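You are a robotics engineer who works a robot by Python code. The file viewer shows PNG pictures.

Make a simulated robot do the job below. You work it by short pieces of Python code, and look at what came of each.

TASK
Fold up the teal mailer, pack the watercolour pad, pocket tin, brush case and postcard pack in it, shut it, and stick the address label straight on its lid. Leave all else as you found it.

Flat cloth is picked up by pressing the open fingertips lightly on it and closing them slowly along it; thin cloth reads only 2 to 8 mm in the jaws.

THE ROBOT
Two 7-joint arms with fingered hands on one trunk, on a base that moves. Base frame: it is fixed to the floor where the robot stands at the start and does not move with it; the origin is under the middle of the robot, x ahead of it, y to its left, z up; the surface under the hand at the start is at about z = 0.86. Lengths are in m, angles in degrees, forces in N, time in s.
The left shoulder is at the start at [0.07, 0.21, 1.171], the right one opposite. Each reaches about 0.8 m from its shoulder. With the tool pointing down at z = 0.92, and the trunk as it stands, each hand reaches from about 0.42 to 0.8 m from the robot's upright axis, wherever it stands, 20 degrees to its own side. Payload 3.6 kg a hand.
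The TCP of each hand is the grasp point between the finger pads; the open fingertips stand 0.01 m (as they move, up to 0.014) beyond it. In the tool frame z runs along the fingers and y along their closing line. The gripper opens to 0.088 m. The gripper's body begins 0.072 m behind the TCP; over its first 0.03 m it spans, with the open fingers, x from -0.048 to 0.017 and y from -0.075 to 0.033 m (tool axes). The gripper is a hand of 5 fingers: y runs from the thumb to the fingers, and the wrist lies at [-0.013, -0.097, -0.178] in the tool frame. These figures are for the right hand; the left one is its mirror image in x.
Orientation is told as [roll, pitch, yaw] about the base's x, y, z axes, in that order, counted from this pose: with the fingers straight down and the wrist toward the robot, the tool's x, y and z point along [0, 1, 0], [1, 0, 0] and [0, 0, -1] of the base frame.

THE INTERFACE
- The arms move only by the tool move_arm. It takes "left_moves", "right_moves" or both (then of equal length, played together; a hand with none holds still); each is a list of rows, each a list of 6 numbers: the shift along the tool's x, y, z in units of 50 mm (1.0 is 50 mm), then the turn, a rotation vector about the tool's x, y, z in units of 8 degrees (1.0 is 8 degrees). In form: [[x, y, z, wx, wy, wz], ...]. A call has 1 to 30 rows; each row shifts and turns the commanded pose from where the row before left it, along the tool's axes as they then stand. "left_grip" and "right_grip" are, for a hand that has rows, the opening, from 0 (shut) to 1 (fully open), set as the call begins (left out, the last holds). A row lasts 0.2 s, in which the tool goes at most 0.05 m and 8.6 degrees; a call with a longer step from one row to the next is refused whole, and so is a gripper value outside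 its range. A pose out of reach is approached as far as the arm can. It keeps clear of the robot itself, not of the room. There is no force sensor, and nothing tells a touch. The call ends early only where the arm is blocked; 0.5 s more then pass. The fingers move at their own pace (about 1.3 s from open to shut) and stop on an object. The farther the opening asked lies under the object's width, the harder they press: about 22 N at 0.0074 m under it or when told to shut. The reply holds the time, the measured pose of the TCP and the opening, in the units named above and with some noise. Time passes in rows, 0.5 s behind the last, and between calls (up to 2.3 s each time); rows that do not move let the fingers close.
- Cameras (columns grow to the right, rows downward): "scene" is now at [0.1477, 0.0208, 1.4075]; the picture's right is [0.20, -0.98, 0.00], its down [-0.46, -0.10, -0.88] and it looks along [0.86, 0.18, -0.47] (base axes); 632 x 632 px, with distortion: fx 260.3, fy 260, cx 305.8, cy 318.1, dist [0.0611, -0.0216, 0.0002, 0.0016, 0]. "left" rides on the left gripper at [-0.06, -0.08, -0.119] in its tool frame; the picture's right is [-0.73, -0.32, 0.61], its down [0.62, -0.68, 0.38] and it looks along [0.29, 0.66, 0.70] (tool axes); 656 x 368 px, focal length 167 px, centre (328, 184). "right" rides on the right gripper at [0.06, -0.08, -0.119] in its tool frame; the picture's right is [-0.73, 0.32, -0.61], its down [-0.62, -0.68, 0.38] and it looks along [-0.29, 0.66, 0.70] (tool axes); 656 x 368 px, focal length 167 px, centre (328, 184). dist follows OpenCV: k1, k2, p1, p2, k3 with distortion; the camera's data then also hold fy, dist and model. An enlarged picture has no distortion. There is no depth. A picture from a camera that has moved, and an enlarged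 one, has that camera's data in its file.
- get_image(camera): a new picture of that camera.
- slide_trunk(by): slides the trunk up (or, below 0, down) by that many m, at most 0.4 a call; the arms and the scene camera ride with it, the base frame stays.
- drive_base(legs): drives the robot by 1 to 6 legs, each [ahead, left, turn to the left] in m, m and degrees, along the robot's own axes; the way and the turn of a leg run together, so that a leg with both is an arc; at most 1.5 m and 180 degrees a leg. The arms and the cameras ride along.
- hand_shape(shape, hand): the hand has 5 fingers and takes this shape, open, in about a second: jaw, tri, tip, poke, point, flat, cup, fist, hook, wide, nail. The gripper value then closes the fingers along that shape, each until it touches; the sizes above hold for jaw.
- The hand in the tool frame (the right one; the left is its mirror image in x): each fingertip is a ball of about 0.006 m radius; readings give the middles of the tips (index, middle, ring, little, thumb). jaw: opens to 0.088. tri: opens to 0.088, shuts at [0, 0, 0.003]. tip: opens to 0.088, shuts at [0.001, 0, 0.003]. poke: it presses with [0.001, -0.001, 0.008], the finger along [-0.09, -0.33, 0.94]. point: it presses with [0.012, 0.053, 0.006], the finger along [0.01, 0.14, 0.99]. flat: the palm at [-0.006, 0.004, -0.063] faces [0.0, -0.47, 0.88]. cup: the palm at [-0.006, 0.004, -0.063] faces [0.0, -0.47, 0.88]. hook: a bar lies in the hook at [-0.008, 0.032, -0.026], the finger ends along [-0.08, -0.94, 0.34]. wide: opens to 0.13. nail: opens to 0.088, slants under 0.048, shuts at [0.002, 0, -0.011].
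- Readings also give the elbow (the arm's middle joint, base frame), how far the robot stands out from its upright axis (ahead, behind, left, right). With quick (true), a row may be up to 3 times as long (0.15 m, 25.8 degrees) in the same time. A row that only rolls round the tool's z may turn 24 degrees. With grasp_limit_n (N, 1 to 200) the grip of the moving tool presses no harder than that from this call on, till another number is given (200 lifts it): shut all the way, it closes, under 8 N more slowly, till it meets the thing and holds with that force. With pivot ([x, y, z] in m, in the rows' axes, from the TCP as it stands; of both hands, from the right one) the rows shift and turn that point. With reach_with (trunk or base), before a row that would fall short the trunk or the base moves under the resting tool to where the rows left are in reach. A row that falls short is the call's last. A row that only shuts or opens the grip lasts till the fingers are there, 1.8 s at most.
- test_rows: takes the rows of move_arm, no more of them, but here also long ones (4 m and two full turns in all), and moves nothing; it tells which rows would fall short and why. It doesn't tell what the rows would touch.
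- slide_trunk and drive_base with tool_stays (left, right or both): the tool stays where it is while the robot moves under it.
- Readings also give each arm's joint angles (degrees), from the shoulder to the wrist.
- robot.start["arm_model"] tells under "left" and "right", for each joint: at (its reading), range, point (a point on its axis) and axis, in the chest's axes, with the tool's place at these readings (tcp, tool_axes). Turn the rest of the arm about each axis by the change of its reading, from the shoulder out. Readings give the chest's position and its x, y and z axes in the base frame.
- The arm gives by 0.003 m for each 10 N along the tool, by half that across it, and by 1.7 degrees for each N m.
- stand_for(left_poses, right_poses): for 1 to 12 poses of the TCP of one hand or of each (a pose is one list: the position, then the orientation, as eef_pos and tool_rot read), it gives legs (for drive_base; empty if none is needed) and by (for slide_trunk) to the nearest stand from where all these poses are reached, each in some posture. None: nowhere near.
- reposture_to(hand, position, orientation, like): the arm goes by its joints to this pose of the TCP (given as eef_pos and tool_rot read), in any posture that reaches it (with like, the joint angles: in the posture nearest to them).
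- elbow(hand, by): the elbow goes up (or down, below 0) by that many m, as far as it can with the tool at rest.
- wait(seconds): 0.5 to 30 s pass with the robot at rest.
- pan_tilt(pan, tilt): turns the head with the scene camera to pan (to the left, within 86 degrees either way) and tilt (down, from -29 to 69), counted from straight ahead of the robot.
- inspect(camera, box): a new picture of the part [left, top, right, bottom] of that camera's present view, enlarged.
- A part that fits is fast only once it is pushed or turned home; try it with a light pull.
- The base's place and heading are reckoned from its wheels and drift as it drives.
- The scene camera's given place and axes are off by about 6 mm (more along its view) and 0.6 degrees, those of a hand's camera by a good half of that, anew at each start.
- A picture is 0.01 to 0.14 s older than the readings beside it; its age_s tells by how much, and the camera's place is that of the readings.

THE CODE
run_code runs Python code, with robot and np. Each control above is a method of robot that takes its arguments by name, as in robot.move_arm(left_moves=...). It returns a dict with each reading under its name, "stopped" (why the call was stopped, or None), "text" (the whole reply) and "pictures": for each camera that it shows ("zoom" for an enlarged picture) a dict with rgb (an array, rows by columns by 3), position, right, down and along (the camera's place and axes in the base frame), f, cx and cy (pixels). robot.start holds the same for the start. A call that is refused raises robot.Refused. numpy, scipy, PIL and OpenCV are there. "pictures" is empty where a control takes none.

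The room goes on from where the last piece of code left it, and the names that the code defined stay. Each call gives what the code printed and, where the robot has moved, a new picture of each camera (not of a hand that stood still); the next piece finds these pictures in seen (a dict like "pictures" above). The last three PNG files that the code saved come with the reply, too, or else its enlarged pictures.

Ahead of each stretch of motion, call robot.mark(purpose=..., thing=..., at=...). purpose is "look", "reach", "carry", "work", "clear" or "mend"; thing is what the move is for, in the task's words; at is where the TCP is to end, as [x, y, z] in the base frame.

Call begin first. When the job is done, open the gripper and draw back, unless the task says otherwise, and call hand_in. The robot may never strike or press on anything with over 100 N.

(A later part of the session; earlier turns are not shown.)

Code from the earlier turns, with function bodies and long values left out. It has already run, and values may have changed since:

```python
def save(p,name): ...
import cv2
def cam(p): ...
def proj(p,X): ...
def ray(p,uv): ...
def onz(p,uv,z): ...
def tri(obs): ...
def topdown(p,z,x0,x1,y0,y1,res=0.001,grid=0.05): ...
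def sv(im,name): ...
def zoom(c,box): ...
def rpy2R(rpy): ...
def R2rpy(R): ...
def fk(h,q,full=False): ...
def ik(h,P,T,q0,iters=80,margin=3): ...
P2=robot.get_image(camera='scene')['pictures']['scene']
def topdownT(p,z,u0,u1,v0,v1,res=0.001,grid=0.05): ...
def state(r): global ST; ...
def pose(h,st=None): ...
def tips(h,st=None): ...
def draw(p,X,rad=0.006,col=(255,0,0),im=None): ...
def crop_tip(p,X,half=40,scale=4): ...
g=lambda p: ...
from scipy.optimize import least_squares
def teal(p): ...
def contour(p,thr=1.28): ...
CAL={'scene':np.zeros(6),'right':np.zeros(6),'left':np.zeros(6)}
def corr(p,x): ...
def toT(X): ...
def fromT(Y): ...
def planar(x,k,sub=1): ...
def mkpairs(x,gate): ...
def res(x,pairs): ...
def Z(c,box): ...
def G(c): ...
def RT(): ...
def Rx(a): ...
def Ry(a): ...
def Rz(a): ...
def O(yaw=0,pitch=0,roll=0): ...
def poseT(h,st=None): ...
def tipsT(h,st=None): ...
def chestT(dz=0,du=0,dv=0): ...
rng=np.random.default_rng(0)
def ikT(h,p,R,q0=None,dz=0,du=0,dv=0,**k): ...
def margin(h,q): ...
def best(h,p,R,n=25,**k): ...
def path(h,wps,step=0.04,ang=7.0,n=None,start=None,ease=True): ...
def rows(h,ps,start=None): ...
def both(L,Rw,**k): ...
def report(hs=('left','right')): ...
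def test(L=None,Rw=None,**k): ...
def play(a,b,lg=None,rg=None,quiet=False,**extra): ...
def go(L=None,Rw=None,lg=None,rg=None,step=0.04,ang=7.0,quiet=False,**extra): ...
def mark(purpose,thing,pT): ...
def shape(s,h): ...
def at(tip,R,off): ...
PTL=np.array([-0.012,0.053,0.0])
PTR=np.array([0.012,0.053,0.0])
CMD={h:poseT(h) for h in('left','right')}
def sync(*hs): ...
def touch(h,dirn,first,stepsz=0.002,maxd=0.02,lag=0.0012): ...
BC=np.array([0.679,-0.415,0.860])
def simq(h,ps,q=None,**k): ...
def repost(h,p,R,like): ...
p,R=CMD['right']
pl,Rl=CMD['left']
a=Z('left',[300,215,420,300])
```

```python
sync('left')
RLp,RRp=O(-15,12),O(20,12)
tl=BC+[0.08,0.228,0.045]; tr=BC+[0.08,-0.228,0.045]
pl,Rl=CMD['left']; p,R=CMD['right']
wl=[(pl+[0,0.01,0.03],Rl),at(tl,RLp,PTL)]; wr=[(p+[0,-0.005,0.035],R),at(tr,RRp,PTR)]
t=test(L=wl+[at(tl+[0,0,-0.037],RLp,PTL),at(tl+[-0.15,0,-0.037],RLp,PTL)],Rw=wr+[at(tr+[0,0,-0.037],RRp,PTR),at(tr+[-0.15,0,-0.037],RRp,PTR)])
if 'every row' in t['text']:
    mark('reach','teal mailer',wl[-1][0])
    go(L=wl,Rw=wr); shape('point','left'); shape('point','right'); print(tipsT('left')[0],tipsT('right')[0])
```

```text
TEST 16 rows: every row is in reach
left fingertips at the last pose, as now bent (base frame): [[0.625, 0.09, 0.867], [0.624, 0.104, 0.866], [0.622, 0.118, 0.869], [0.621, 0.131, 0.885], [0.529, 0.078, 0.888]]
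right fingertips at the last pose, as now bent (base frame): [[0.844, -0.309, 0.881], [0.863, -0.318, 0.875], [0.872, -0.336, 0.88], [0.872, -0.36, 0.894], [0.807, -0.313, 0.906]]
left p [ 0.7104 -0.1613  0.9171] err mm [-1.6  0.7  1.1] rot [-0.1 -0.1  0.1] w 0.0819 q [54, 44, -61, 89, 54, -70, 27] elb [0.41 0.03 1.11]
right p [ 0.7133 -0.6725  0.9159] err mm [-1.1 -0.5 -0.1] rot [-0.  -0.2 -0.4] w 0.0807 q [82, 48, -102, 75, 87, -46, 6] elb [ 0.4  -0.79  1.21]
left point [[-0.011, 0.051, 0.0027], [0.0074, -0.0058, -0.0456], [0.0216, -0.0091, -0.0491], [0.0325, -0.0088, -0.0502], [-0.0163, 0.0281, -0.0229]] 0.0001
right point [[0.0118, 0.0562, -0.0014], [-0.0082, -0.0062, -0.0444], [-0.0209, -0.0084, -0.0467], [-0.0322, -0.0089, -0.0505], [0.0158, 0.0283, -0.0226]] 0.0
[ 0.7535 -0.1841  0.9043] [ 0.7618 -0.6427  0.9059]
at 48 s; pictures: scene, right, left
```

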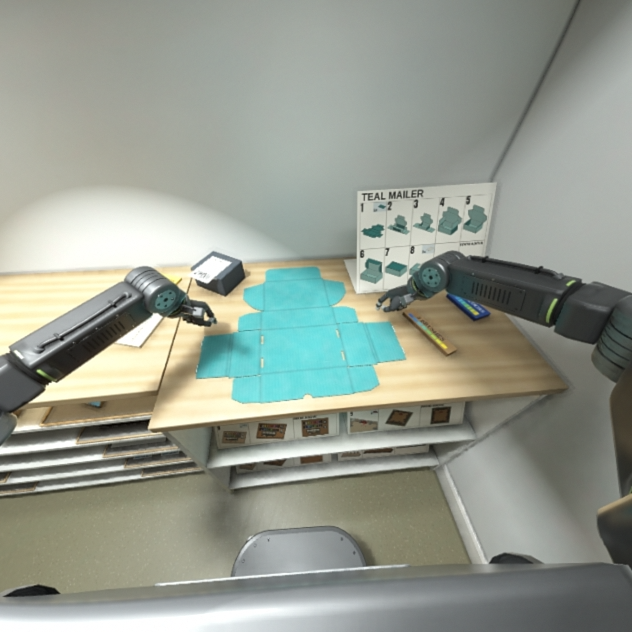

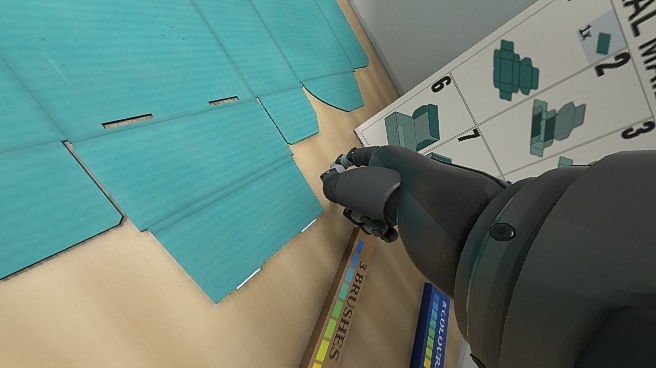

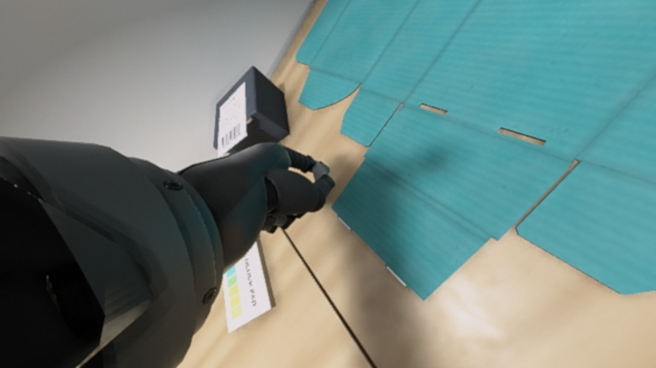

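```python
sync()
def tipmove(h,tgt,k=0,R=None):
    R=CMD[h][1] if R is None else R
    return at(tgt,R,ST[h+'_fingertips'][k])
wl=tipmove('left',BC+[0.080,0.228,0.013]); wr=tipmove('right',BC+[0.080,-0.228,0.013])
mark('reach','teal mailer',wl[0])
go(L=[wl],Rw=[wr],step=0.015); print(ST['left_fingertips'][0],ST['right_fingertips'][0],tipsT('left')[0],tipsT('right')[0])
sync()
wl=tipmove('left',BC+[0.080,0.228,0.0055]); wr=tipmove('right',BC+[0.080,-0.228,0.0055])
go(L=[wl],Rw=[wr],step=0.004); print(ST['left_fingertips'][0],ST['right_fingertips'][0],tipsT('left')[0],tipsT('right')[0])
a=Z('scene',[190,300,240,350]); b=Z('scene',[360,290,410,340]); sv(np.hstack([draw(a,tips('left')),draw(b,tips('right'))]),'a.png')
```

```text
left p [ 0.7174 -0.1649  0.8852] err mm [ 1.5 -0.5 -0.4] rot [0. 0. 0.] w 0.0001 q [53, 42, -62, 84, 52, -66, 26] elb [0.42 0.02 1.1 ]
right p [ 0.7107 -0.6724  0.882 ] err mm [-0.2  0.3 -1.2] rot [ 0. -0.  0.] w 0.0807 q [80, 47, -104, 72, 87, -42, 6] elb [ 0.4  -0.79  1.2 ]
[-0.0108, 0.049, 0.0026] [0.0124, 0.0518, -0.0002] [ 0.7605 -0.1875  0.8726] [ 0.7543 -0.6437  0.8715]
left p [ 0.7155 -0.1634  0.8779] err mm [-0.5  0.9 -0.2] rot [0. 0. 0.] w 0.0001 q [52, 42, -62, 84, 52, -65, 26] elb [0.41 0.02 1.1 ]
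right p [ 0.7148 -0.6718  0.8767] err mm [-0.6 -0.1  0.7] rot [ 0.  -0.1  0. ] w 0.0807 q [79, 45, -104, 70, 88, -41, 5] elb [ 0.4  -0.78  1.19]
[-0.0108, 0.049, 0.0026] [0.0124, 0.0518, -0.0002] [ 0.7585 -0.1861  0.8653] [ 0.7584 -0.6431  0.8663]
at 51 s; pictures: scene, right, left, a.png
```

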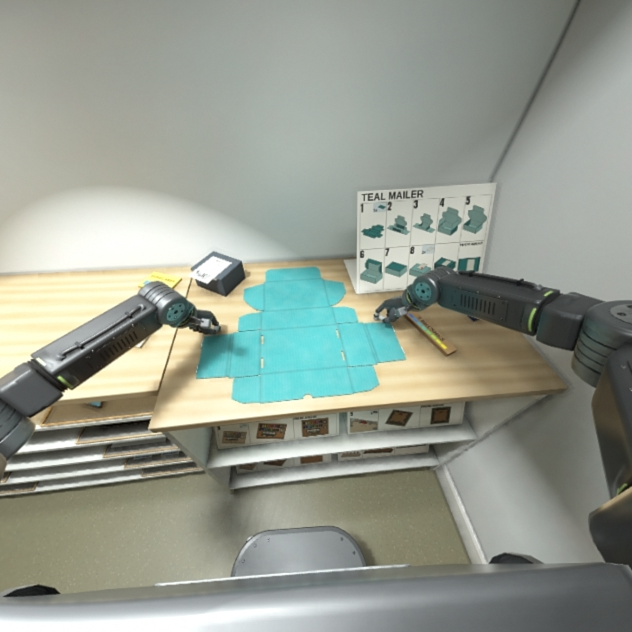

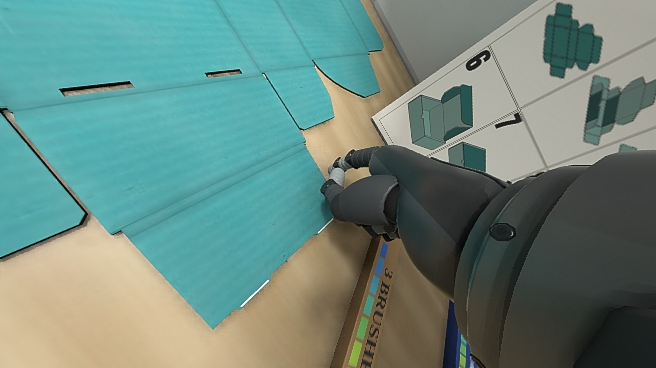

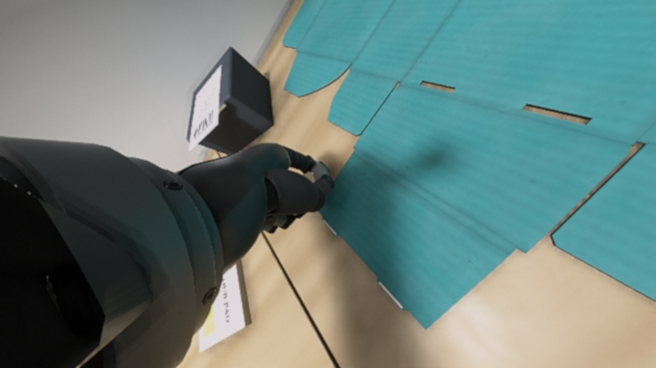

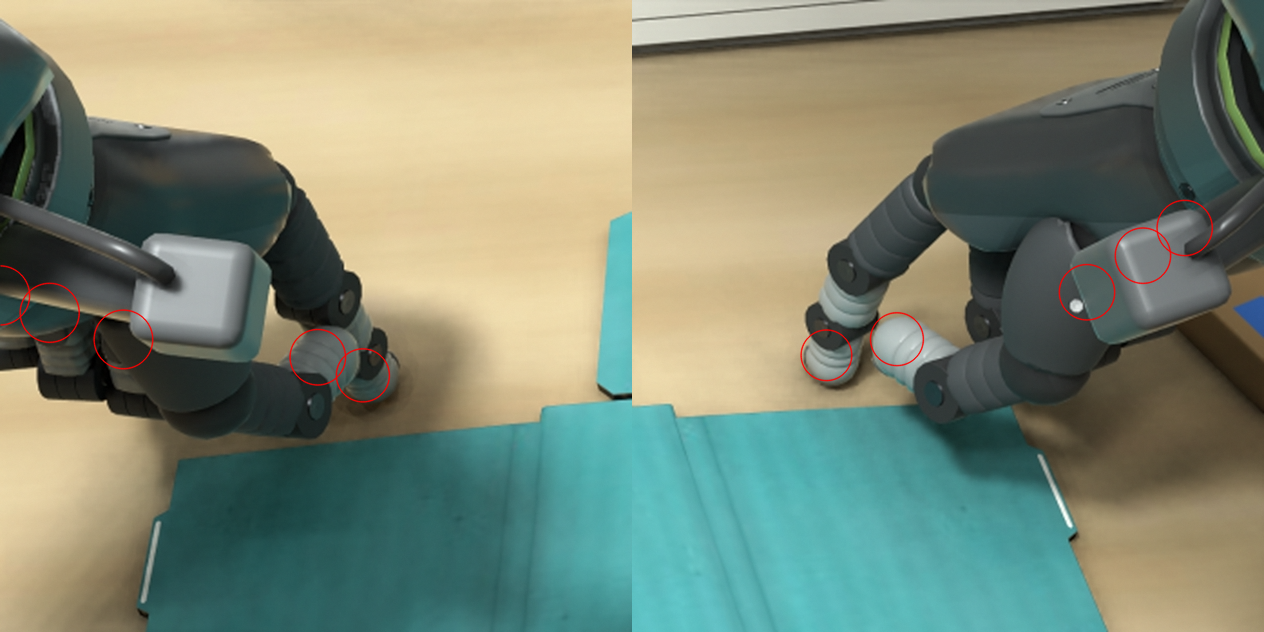

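```python
def rel(h,d,R=None): return (CMD[h][0]+np.array(d,float),CMD[h][1] if R is None else R)
go(L=[rel('left',[0,0,-0.0025])],Rw=[rel('right',[0,0,-0.0025])],step=0.004); print(ST['left_fingertips'][0],ST['right_fingertips'][0],tipsT('left')[0],tipsT('right')[0])
mark('work','teal mailer',rel('left',[-0.15,0,0])[0])
go(L=[rel('left',[-0.04,0,0])],Rw=[rel('right',[-0.04,0,0])],step=0.01); print(ST['left_fingertips'][0],ST['right_fingertips'][0],tipsT('left')[0],tipsT('right')[0])
a=Z('scene',[170,240,430,500]); sv(topdownT(a,0.8605,0.38,1.08,-0.75,-0.05,res=0.001),'b.png')
```

```text
left p [ 0.7161 -0.1635  0.8778] err mm [0.1 0.9 2.2] rot [ 0.2 -0.1 -0. ] w 0.0001 q [52, 41, -62, 83, 51, -64, 26] elb [0.41 0.02 1.1 ]
right p [ 0.7143 -0.6717  0.875 ] err mm [-1.1 -0.   1.5] rot [ 0.4 -0.4 -0. ] w 0.0807 q [78, 45, -104, 70, 88, -41, 4] elb [ 0.4  -0.78  1.19]
[-0.0116, 0.0502, 0.0026] [0.0105, 0.0515, 0.0] [ 0.7601 -0.1872  0.8649] [ 0.7583 -0.6449  0.8648]
left p [ 0.6757 -0.1638  0.8761] err mm [-0.3  0.5  0.5] rot [ 0.2 -0.1  0.1] w 0.0001 q [48, 47, -61, 94, 49, -66, 32] elb [0.39 0.04 1.1 ]
right p [ 0.6767 -0.6708  0.8761] err mm [1.3 0.9 2.6] rot [ 0.4 -0.5 -0. ] w 0.0 q [79, 53, -106, 83, 79, -40, 14] elb [ 0.38 -0.81  1.19]
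[-0.012, 0.0544, -0.0002] [0.0122, 0.0533, -0.0009] [ 0.7241 -0.189   0.8651] [ 0.722  -0.6418  0.8666]
at 53 s; pictures: scene, right, left, b.png
```

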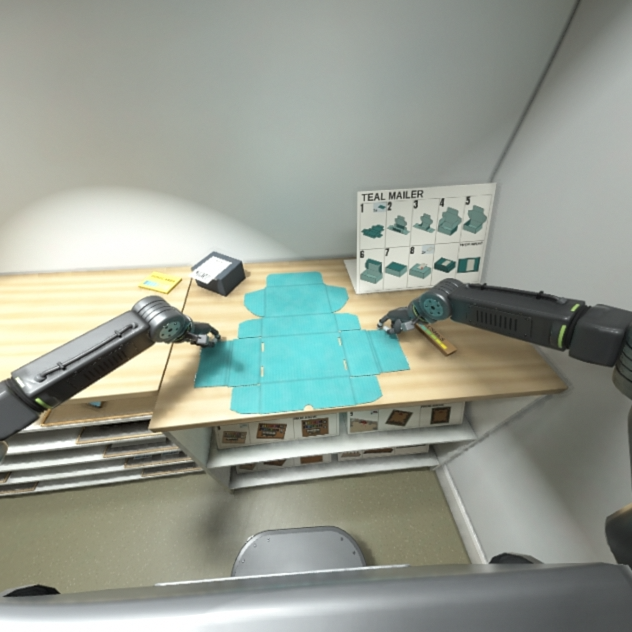

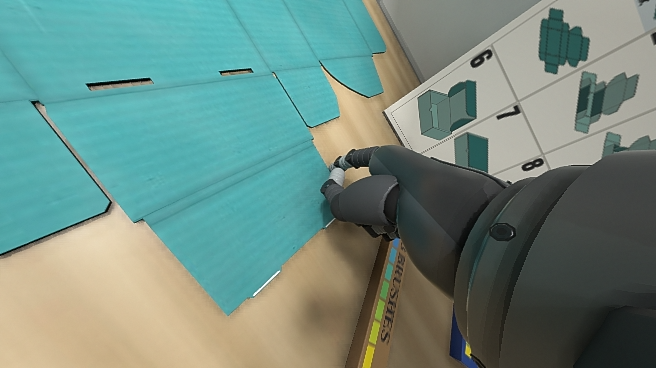

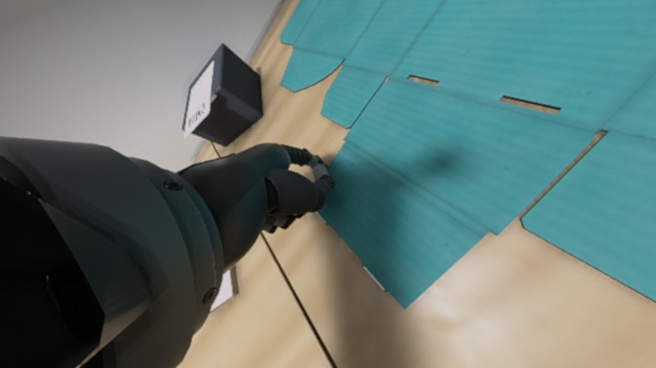

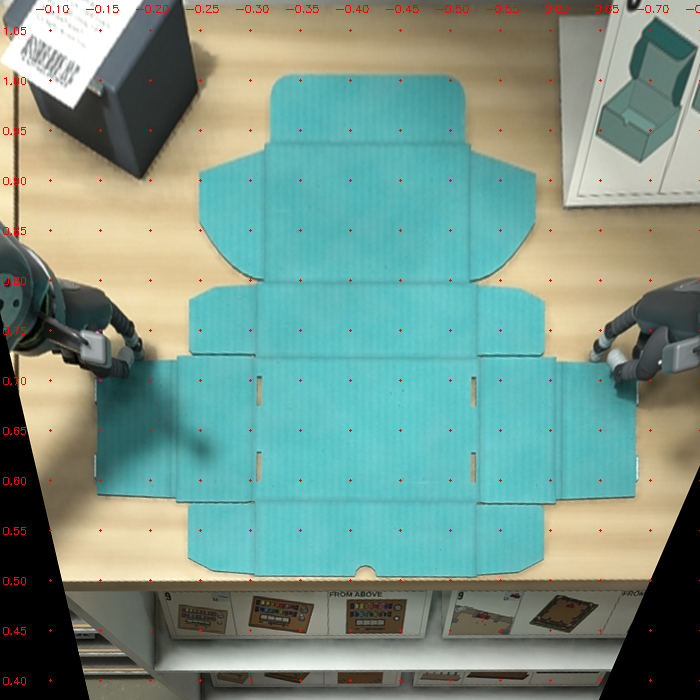

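```python
go(L=[rel('left',[-0.110,0,0])],Rw=[rel('right',[-0.108,0,0])],step=0.016); print(tipsT('left')[0],tipsT('right')[0])
a=Z('scene',[160,250,450,540]); sv(topdownT(a,0.860,0.36,0.94,-0.72,-0.10,res=0.0007,grid=0.02),'b.png')
```

```text
left p [ 0.5658 -0.1638  0.8749] err mm [-0.1  0.6 -0.7] rot [ 0.1 -0.1 -0. ] w 0.0807 q [38, 60, -62, 120, 41, -67, 47] elb [0.34 0.09 1.11]
right p [ 0.5682 -0.6694  0.8748] err mm [0.8 2.3 1.3] rot [ 0.4 -0.7 -0. ] w 0.0 q [78, 69, -108, 109, 60, -40, 32] elb [ 0.3  -0.86  1.21]
[ 0.6118 -0.188   0.8637] [ 0.6143 -0.6413  0.8645]
at 55 s; pictures: scene, right, left, b.png
```

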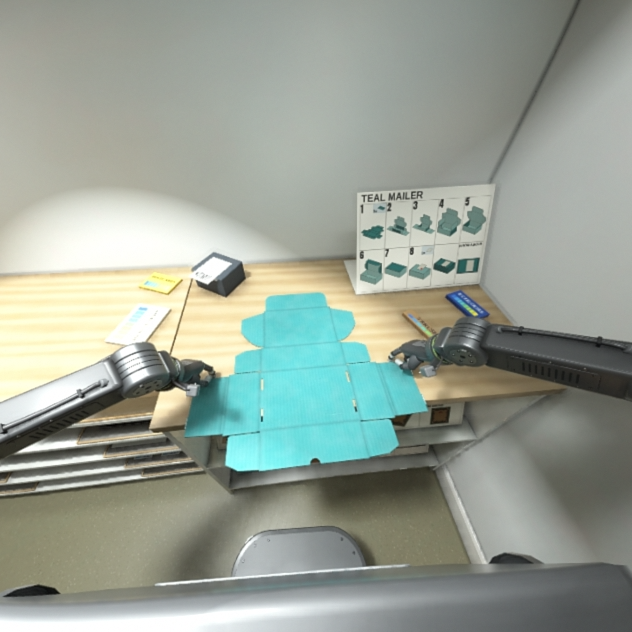

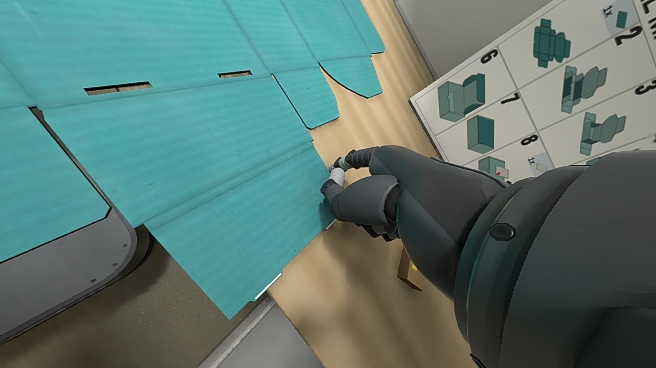

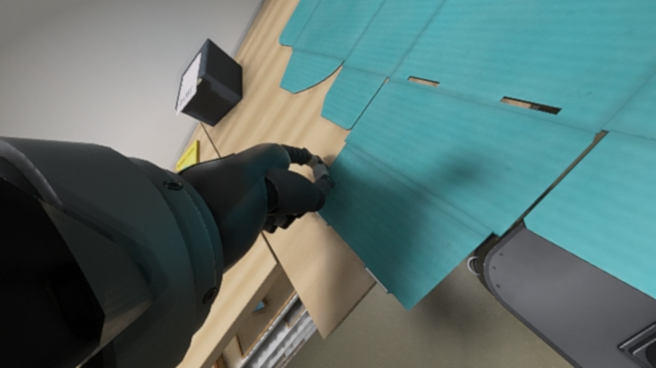

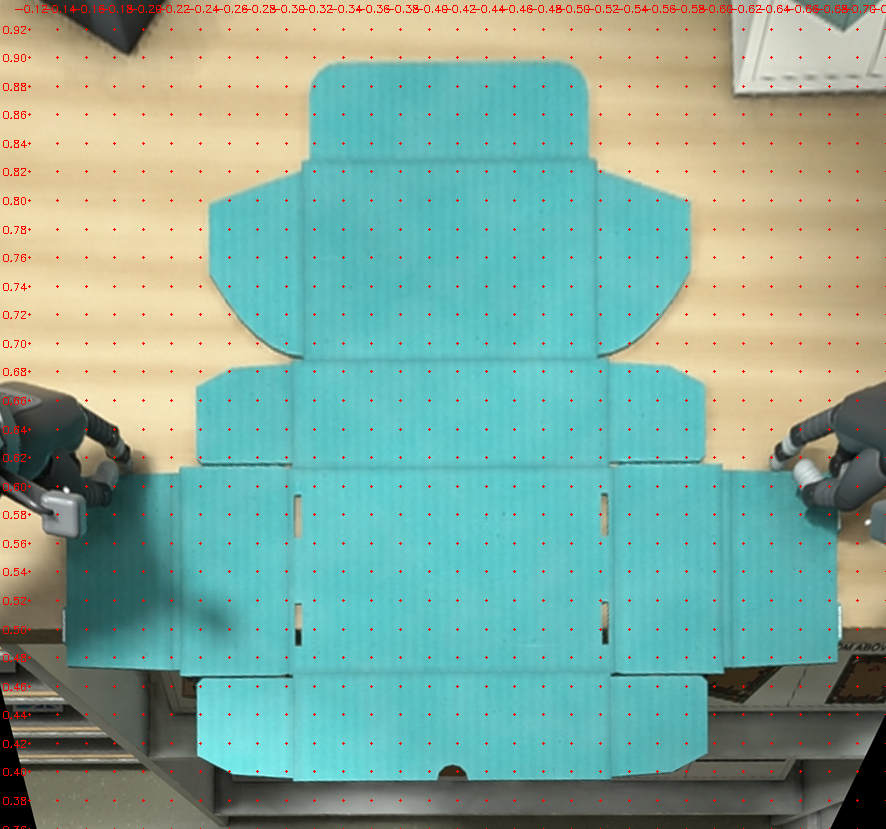

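```python
BC=np.array([0.541,-0.416,0.860]); ZT=0.858
PTL=np.array([-0.012,0.052,0.0]); PTR=np.array([0.012,0.052,0.0])
def fw(phi,r=0.056,y=0.04,off=0.008):
    a=np.radians(phi); return BC+[-0.072-r*np.cos(a)-off*np.sin(a),y,r*np.sin(a)-off*np.cos(a)]
sync()
RF=O(-35,-35); RH=O(60,0)
tl0=tipsT('left')[0]
wl=[rel('left',[0.004,0,0.035]),at((0.45,-0.25,0.925),O(-28,-15),PTL),at((0.372,-0.33,0.885),RF,PTL),at((0.372,-0.372,0.822),RF,PTL),at((0.410,-0.376,0.818),RF,PTL)]
wr=[rel('right',[0.004,0,0.03]),at(BC+[0.044,-0.024,0.035],RH,PTR),at(BC+[0.044,-0.024,0.012],RH,PTR)+(0.01,)]
arc=[at(fw(f),O(-35,-35),PTL) for f in range(0,126,15)]
t=test(L=wl+arc,Rw=wr)
simq('left',path('left',wl+arc));
```

```text
TEST 16 rows: left hand would fall short: row 4, 5, 6, 7 (row 4: joint 4 at its end (1 is at the shoulder); short by 0.007 m and 1.0 degrees; another posture of the arm reaches the last pose; with reach_with the robot looks for a place from which the rows are in reach)
left fingertips at the last pose, as now bent (base frame): [[0.601, -0.137, 0.913], [0.531, -0.104, 0.919], [0.529, -0.09, 0.922], [0.528, -0.08, 0.925], [0.567, -0.134, 0.916]]
right fingertips at the last pose, as now bent (base frame): [[0.716, -0.158, 0.869], [0.73, -0.218, 0.918], [0.743, -0.221, 0.922], [0.753, -0.222, 0.925], [0.71, -0.184, 0.893]]
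0 [ 39  60 -62 120  43 -69  47] 0.0 [0.34 0.09 1.12]
3 [  71   72 -114  137   11  -46   77] 0.03 [0.33 0.12 1.19]
4 [  80   70 -140  137  -29  -43  106] 0.051 [0.33 0.12 1.2 ]
5 [  66   65 -143  137  -56  -60  116] 0.051 [0.34 0.11 1.16]
6 [  57   54 -144  137  -60  -76  112] 0.029 [0.36 0.08 1.12]
9 [  29   42 -124  121  -71  -76  105] 0.0 [0.32 0.03 1.02]
12 [  35   42 -121  126  -62  -73  101] 0.0 [0.34 0.03 1.04]
15 [  46   46 -115  130  -49  -66   99] 0.0 [0.37 0.04 1.07]
at 55 s; pictures: scene
```

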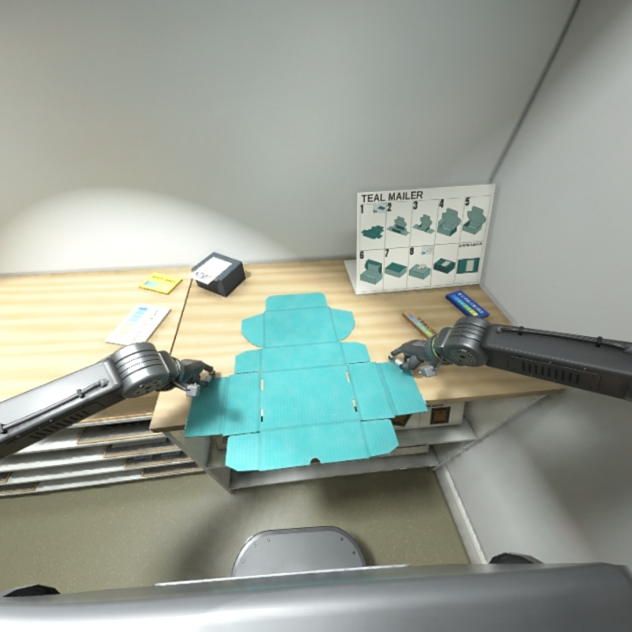

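```python
for zz in(0.45,0.6): print(zz,toT(onz(corr(P2,CAL['scene']),[(381,462),(415,433),(455,448),(482,487)],zz)).round(2).tolist())
def opt(h,p,R,q0,n=14,**k):
    # swivel the elbow for best joint margin
    q,e,el=ikT(h,p,R,q0=q0,margin=1,**k); b=(margin(h,q) if e<1e-3 else -e*1000,q,el)
    for i in range(n):
        q,e,el=ikT(h,p,R,q0=b[1]+rng.normal(0,12,7),margin=1,iters=30,**k); m=margin(h,q) if e<1e-3 else -e*1000
        if m>b[0]: b=(m,q,el)
    return b
qL=[35,42,-90,120,-30,-55,80]; qR=[70,40,-95,95,70,-40,0]
P_=[('left',at((0.372,-0.33,0.885),RF,PTL)),('left',at((0.372,-0.372,0.822),RF,PTL)),('left',at(fw(120),RF,PTL)),('left',at((0.485,-0.24,0.83),O(-10,-35),PTL)),('left',at((0.50,-0.29,0.93),O(-10,-35),PTL)),
 ('right',at((0.485,-0.59,0.83),O(10,-35),PTR)),('right',at((0.82,-0.50,0.92),O(55,-30),PTR)),('right',at((0.58,-0.44,0.87),RH,PTR)),('right',at((0.56,-0.50,1.05),O(90,-30),PTR)),('right',((0.55,-0.53,0.90),O(90,0))),('left',((0.55,-0.30,0.90),O(-90,0))),('left',((0.55,-0.46,0.87),O(-70,0)))]
for du,dz in((0,0),(0,0.07),(-0.07,0),(-0.12,0),(-0.12,-0.05)):
    print(du,dz,[round(opt(h,*w,qL if h=='left' and w[0][0]<0.5 else qR,du=du,dz=dz)[0]) for h,w in P_])
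```

```text
0.45 [[-0.04, -0.75, 0.45], [-0.16, -0.86, 0.45], [-0.28, -0.83, 0.45], [-0.33, -0.73, 0.45]]
0.6 [[-0.0, -0.71, 0.6], [-0.11, -0.8, 0.6], [-0.21, -0.77, 0.6], [-0.25, -0.68, 0.6]]
0 0 [13, 28, 14, 26, 7, 29, 23, 35, 21, 37, 36, 42]
0 0.07 [29, 45, 28, 41, 22, 37, -21, 45, 22, 42, 45, 41]
-0.07 0 [14, 30, 21, 31, 14, 35, -45, 47, 15, 35, 40, 40]
-0.12 0 [18, 33, 28, 36, 20, 40, -81, 46, 9, 29, 37, 35]
-0.12 -0.05 [8, 22, 20, 26, 12, 30, -68, 44, 8, 27, 35, 37]
at 55 s; pictures: none, as the robot has not moved
```

```python
mark('reach','front wall of the mailer',at((0.410,-0.376,0.818),RF,PTL)[0])
state(robot.slide_trunk(by=0.06)); sync()
wl=[at((0.45,-0.26,0.92),O(-28,-15),PTL),at((0.372,-0.34,0.88),RF,PTL),at((0.372,-0.372,0.822),RF,PTL),at((0.410,-0.376,0.818),RF,PTL)]
wr=[at(BC+[0.044,-0.024,0.035],RH,PTR),at(BC+[0.044,-0.024,0.013],RH,PTR)+(0.01,)]
t=test(L=wl+arc,Rw=wr)
if 'every row' in t['text']:
    go(L=wl,Rw=wr,step=0.03); print(tipsT('left')[0],tipsT('right')[0],ST['left_fingertips'][0],ST['right_fingertips'][0])
```

```text
TEST 15 rows: every row is in reach
left fingertips at the last pose, as now bent (base frame): [[0.601, -0.138, 0.914], [0.531, -0.105, 0.92], [0.529, -0.092, 0.923], [0.528, -0.081, 0.925], [0.567, -0.135, 0.917]]
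right fingertips at the last pose, as now bent (base frame): [[0.714, -0.154, 0.874], [0.729, -0.215, 0.922], [0.742, -0.218, 0.927], [0.752, -0.219, 0.93], [0.709, -0.181, 0.897]]
left p [ 0.3814 -0.3421  0.79  ] err mm [-0.6 -0.3  1.8] rot [-0.2 -0.1 -0.2] w 0.0807 q [-5, 38, -77, 100, -90, -43, 112] elb [0.2  0.01 1.04]
right p [ 0.5698 -0.4914  0.8745] err mm [ 0.4 -0.3  1.5] rot [-0.2 -0.1  0.2] w 0.0804 q [73, 45, -115, 101, 63, -21, 6] elb [ 0.39 -0.78  1.22]
[ 0.4097 -0.376   0.8195] [ 0.5856 -0.4397  0.8747] [-0.0115, 0.0519, 0.0006] [0.012, 0.0527, -0.0003]
at 60 s; pictures: scene, right, left
```

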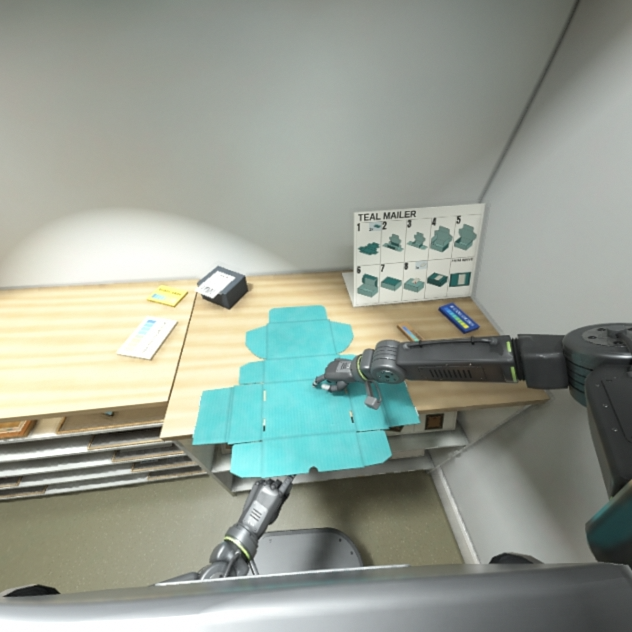

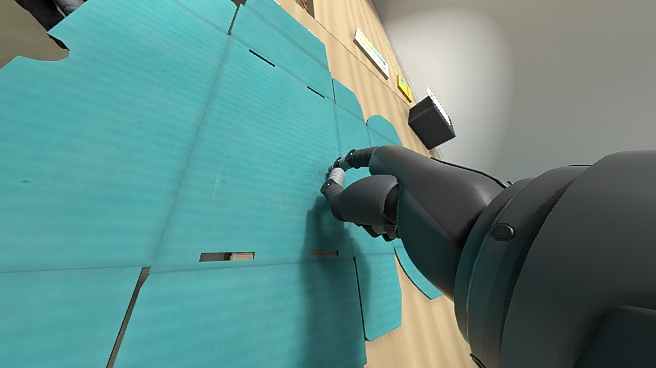

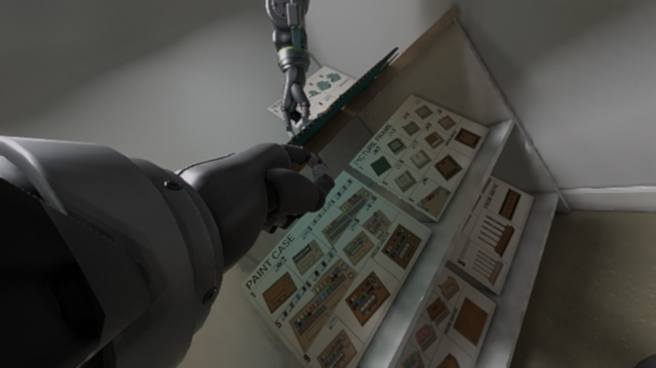

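```python
sync('right')
mark('work','front wall of the mailer',at(fw(108),RF,PTL)[0])
go(Rw=[tipmove('right',BC+[0.044,-0.024,0.004])],step=0.005)
go(L=[at(fw(f),RF,PTL) for f in (0,15,30,45,60,75,90,100,108)],step=0.012)
Pf=Z('scene',[190,330,440,520])
go(L=[at(fw(f),RF,PTL) for f in (90,75,60,50)],step=0.015)
Pg=Z('scene',[190,330,440,520])
# wire model of the mailer
ANG=dict(F=0,B=0,L=0,T=0,eFl=0,eFr=0,eBl=0,eBr=0,Sl=0,Sr=0,Pl=0,Pr=0,Il=0,Ir=0,Dl=0,Dr=0); BYAW=0.3
def panels(A=None,bc=None,byaw=None):
    A={**ANG,**(A or {})}; bc=BC if bc is None else bc; byaw=BYAW if byaw is None else byaw
    def ch(fr,o,d,ang):   # child frame: origin o (parent 2D), outward dir d, valley fold by ang
        p,R=fr; d=np.array([d[0],d[1],0.]); z=np.array([0,0,1.]); s=np.cross(z,d); a=np.radians(ang)
        return p+R@np.array([o[0],o[1],0]),R@np.c_[d*np.cos(a)+z*np.sin(a),s,z*np.cos(a)-d*np.sin(a)]
    fr={'base':(np.array(bc,float),Rz(byaw)@Ry(A.get('tilt',0))@Rx(A.get('roll',0)))}; sh={}
    rect=lambda l,w,w2=None:[(0,-w),(l,-(w2 or w)),(l,(w2 or w)),(0,w)]
    sh['base']=[(-.072,-.1135),(.072,-.1135),(.072,.1135),(-.072,.1135)]
    fr['F']=ch(fr['base'],(-.072,0),(-1,0),A['F']); sh['F']=rect(.075,.1105)
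    fr['B']=ch(fr['base'],(.072,0),(1,0),A['B']); sh['B']=rect(.075,.1105)
    fr['L']=ch(fr['B'],(.075,0),(1,0),A['L']); sh['L']=rect(.139,.103)
    fr['T']=ch(fr['L'],(.139,0),(1,0),A['T']); sh['T']=[(0,-.0975),(.052,-.0975),(.064,-.092),(.069,-.08),(.069,.08),(.064,.092),(.052,.0975),(0,.0975)]
    ear=[(0,.002),(.067,.002),(.067,.057),(.042,.070),(0,.073)]; dust=[(0,.002),(.02,.008),(.04,.025),(.065,.06),(.065,.11),(0,.133)]
    for s,n in((1,'l'),(-1,'r')):
        fr['eF'+n]=ch(fr['F'],(0,-s*.1105),(0,-s),A['eF'+n]); sh['eF'+n]=[(a,s*b) for a,b in ear]
        fr['eB'+n]=ch(fr['B'],(0,s*.1105),(0,s),A['eB'+n]); sh['eB'+n]=[(a,-s*b) for a,b in ear]
        fr['D'+n]=ch(fr['L'],(0,s*.103),(0,s),A['D'+n]); sh['D'+n]=[(a,-s*b) for a,b in dust]
        fr['S'+n]=ch(fr['base'],(0,s*.1135),(0,s),A['S'+n]); sh['S'+n]=rect(.0755,.0735)
        fr['P'+n]=ch(fr['S'+n],(.0755,0),(1,0),A['P'+n]); sh['P'+n]=rect(.0065,.069)
        fr['I'+n]=ch(fr['P'+n],(.0065,0),(1,0),A['I'+n]); sh['I'+n]=rect(.073,.069,.066)
    return {k:np.array([fr[k][0]+fr[k][1]@[a,b,0] for a,b in sh[k]]) for k in sh},fr
def wire(p,A=None,im=None,col=(255,0,0),only=None,**k):
    im=np.ascontiguousarray(p['rgb']).astype(np.uint8).copy() if im is None else im
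    for n,Pn in panels(A,**k)[0].items():
        if only and n not in only: continue
        Q=np.vstack([np.linspace(Pn[i],Pn[(i+1)%len(Pn)],6) for i in range(len(Pn))]); uv=proj(p,Q@RT().T)
        for a,b in zip(uv[:-1],uv[1:]):
            if max(np.abs(a).max(),np.abs(b).max())<5000: cv2.line(im,tuple((a*16).astype(int)),tuple((b*16).astype(int)),col,1,cv2.LINE_AA,4)
    return im
sv(np.hstack([wire(Pf,{'F':108}),wire(Pg,{'F':75})]),'a.png')
```

```text
right p [ 0.5675 -0.4897  0.8656] err mm [-1.7  2.   1.8] rot [ 0.7 -0.2  0. ] w 0.0 q [71, 45, -115, 100, 64, -19, 5] elb [ 0.39 -0.78  1.21]
left p [ 0.4472 -0.342   0.8892] err mm [-3.5 -0.2  3.3] rot [-0.3 -0.6 -0. ] w 0.0807 q [0, 44, -70, 120, -62, -39, 86] elb [0.23 0.04 1.06]
left p [ 0.3983 -0.3418  0.8709] err mm [-0.6 -0.1  3. ] rot [-0.1 -0.1 -0. ] w 0.0807 q [-6, 44, -73, 119, -73, -42, 92] elb [0.2  0.04 1.06]
at 66 s; pictures: scene, right, left, a.png
```

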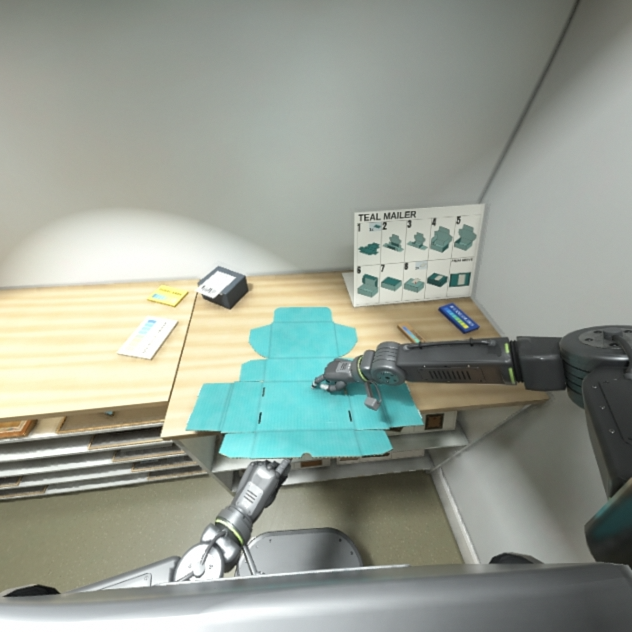

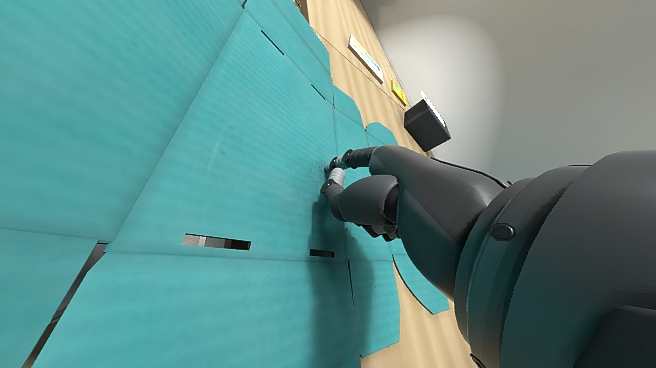

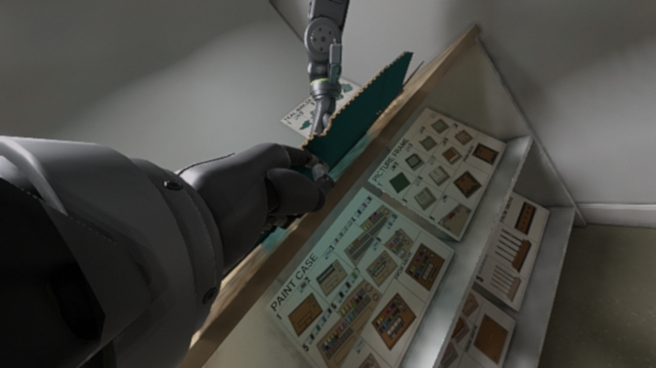

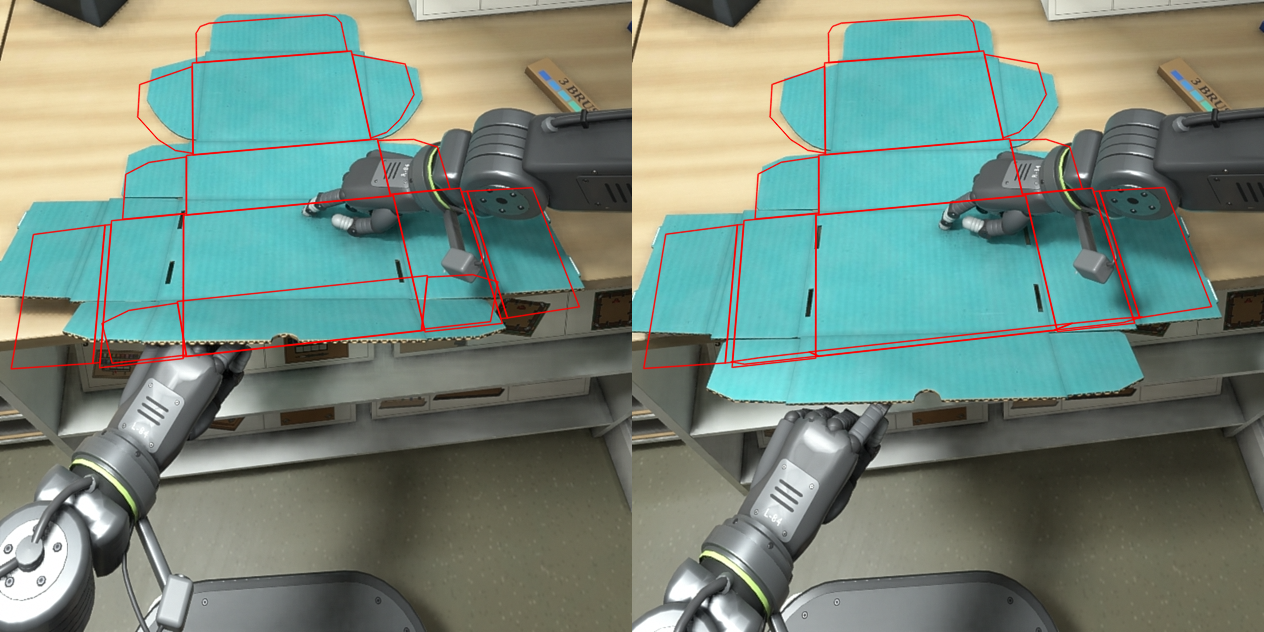

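```python
A1=Z('scene',[180,290,430,480]); B1=Z('left',[230,30,470,260]); C1=G('right')
def big(p,s=2,gam=1.0):
    im=(255*(np.asarray(p['rgb'])/255.)**gam).astype(np.uint8); return cv2.resize(im,None,fx=s,fy=s,interpolation=cv2.INTER_CUBIC)
sv(big(A1,1.5),'a.png'); sv(big(B1,1.5,0.6),'b.png'); sv(big(Pf,1.5),'c.png'); print(tipsT('right')[0],tipsT('left')[0],ST['right_fingertips'][0]); report()
```

```text
[ 0.5811 -0.4359  0.871 ] [ 0.4269 -0.3753  0.8998] [0.0152, 0.0492, 0.0016]
left p [ 0.3983 -0.3418  0.8709] err mm [-0.6 -0.1  3. ] rot [-0.1 -0.1 -0. ] w 0.0807 q [-6, 44, -73, 119, -73, -42, 92] elb [0.2  0.04 1.06]
right p [ 0.5695 -0.486   0.8706] err mm [0.3 5.7 6.8] rot [ 2.3 -0.4 -0.4] w 0.0 q [72, 45, -115, 100, 65, -17, 4] elb [ 0.4  -0.78  1.22]
at 66 s; pictures: a.png, b.png, c.png
```

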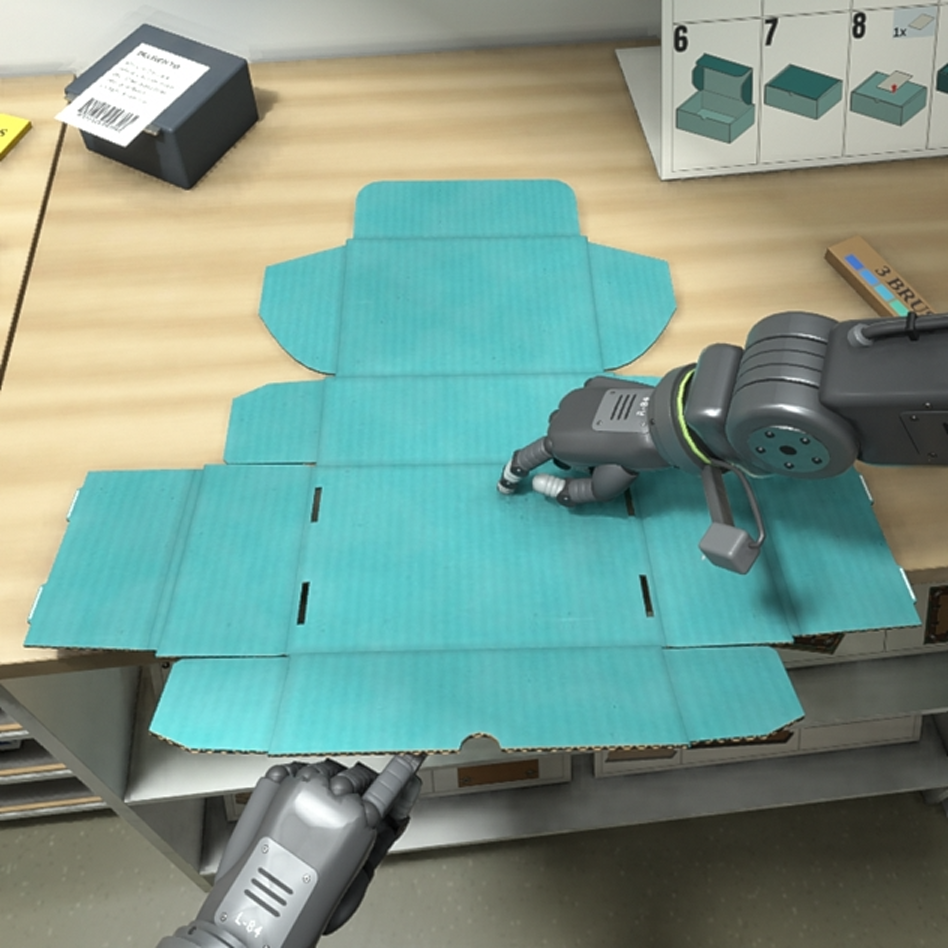

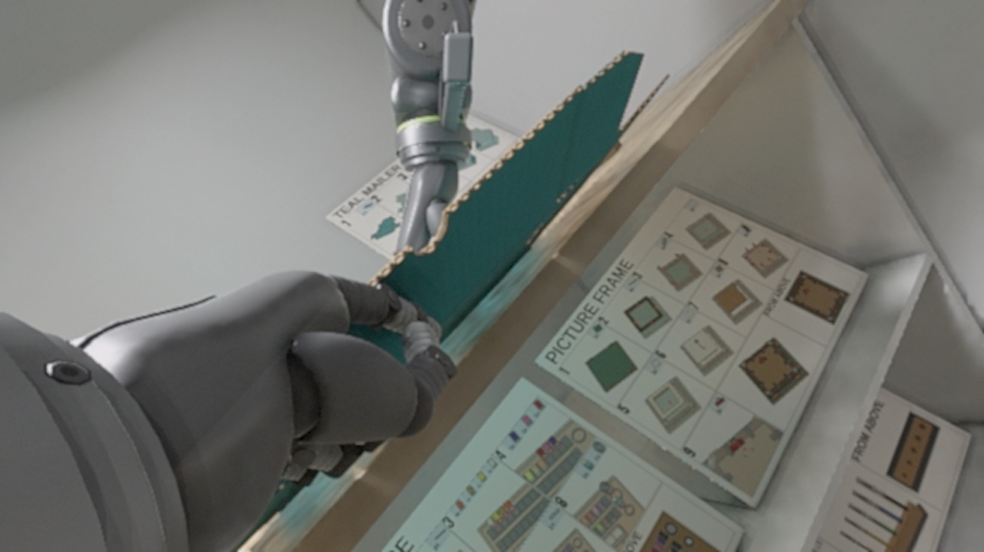

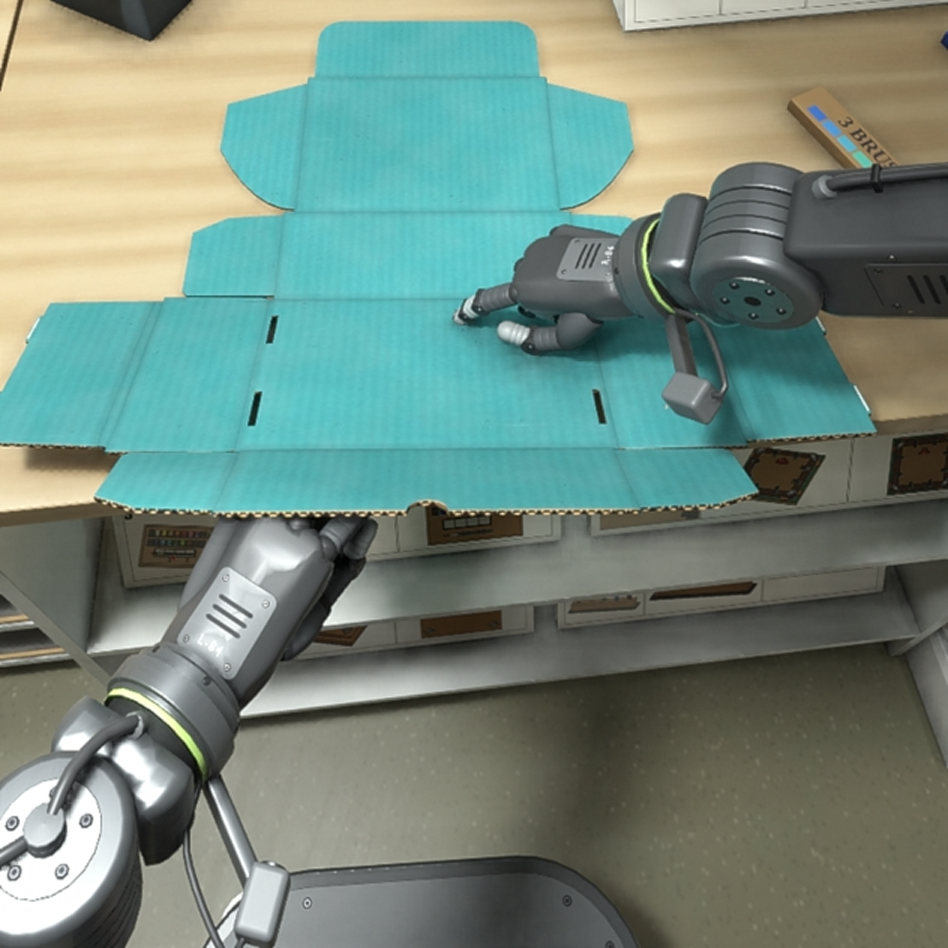

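```python
def fit(obs,free,A0=None,pose_free=('u','v','yaw'),bc=None,byaw=None,prior=40,verbose=True,extra=None):
    """obs: (picture, panel, (a,b) in panel frame, pixel)"""
    A0={**ANG,**(A0 or {})}; bc=np.array(BC if bc is None else bc,float); byaw=BYAW if byaw is None else byaw
    def un(x):
        A=dict(A0); b=bc.copy(); y=byaw
        for k,v in zip(free,x): A[k]=A0.get(k,0)+v
        for k,v in zip(pose_free,x[len(free):]):
            if k=='yaw': y+=v
            else: b['uvz'.index(k)]+=v*1e-3
        return A,b,y
    def f(x):
        A,b,y=un(x); fr=panels(A,b,y)[1]; r=[]
        for p,n,ab,uv in obs:
            X=RT()@(fr[n][0]+fr[n][1]@[ab[0],ab[1],0]); r+=list((proj(p,X)[0]-uv)/p['f']*np.linalg.norm(X-p['position'])*1e3)
        if extra: r+=list(extra(fr))
        return np.r_[r,x/prior]
    s=least_squares(f,np.zeros(len(free)+len(pose_free)),loss='soft_l1',f_scale=1.5); A,b,y=un(s.x)
    if verbose: print({k:round(A[k],1) for k in free},b,round(y,2),'res mm',np.abs(s.fun[:2*len(obs)]).reshape(-1,2).max(1).round(1))
    return A,b,y
def ob(p,s,L): return [(p,n,ab,(np.array(uv)+0.5)/s-0.5) for n,ab,uv in L]
onT=lambda fr:[(fr['T'][0]+fr['T'][1]@[.069,0,0]-[0,0,0.860])[2]*1e3]
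o1=ob(A1,1.5,[('L',(.139,.103),(347,239)),('L',(.139,-.103),(588,237)),('L',(0,.103),(337,375)),('L',(0,-.103),(604,370)),('base',(.072,.1135),(317,464)),('base',(-.072,.1135),(288,654)),('base',(-.072,-.1135),(663,646)),
 ('Il',(.073,.066),(24,646)),('Il',(.073,-.066),(89,471)),('Ir',(.073,-.066),(918,625)),('F',(.075,-.1105),(276,753)),('F',(.075,.1105),(688,744)),('eFl',(.067,.057),(150,731)),('eFr',(.067,-.057),(804,716))])
S_now=fit(o1,['F','B','L','tilt','roll'],{'F':35},('u','v','z','yaw'),extra=onT)
o2=ob(Pf,1.5,[('L',(.139,.103),(310,77)),('L',(.139,-.103),(545,77)),('L',(0,.103),(294,210)),('L',(0,-.103),(560,209)),('base',(.072,.1135),(273,298)),('base',(-.072,.1135),(238,451)),('base',(-.072,-.1135),(616,449)),
 ('Il',(.073,-.066),(50,303)),('Ir',(.073,-.066),(875,433)),('F',(.075,-.1105),(216,513)),('F',(.075,.1105),(645,510)),('eFl',(.067,.057),(96,497)),('eFr',(.067,-.057),(759,494))])
S_pk=fit(o2,['F','B','L','tilt','roll'],{'F':45},('u','v','z','yaw'),extra=onT)
sv(np.hstack([wire(Pf,S_pk[0],bc=S_pk[1],byaw=S_pk[2]),wire(A1,S_now[0],bc=S_now[1],byaw=S_now[2])]),'a.png')
sv(wire(B1,S_now[0],bc=S_now[1],byaw=S_now[2]),'b.png')
```

```text
{'F': np.float64(18.2), 'B': np.float64(10.4), 'L': np.float64(1.2), 'tilt': np.float64(12.0), 'roll': np.float64(0.3)} [ 0.5383 -0.4102  0.8775] -4.51 res mm [0.7 0.9 1.3 1.2 3.2 1.5 2.3 1.6 1.  3.8 3.6 1.3 0.9 0.2]
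{'F': np.float64(21.7), 'B': np.float64(23.1), 'L': np.float64(-0.7), 'tilt': np.float64(22.8), 'roll': np.float64(0.3)} [ 0.5555 -0.4062  0.8891] -5.06 res mm [1.8 0.6 0.1 0.6 1.8 0.6 2.8 0.8 3.5 0.3 1.1 0.4 1. ]
at 66 s; pictures: a.png, b.png
```

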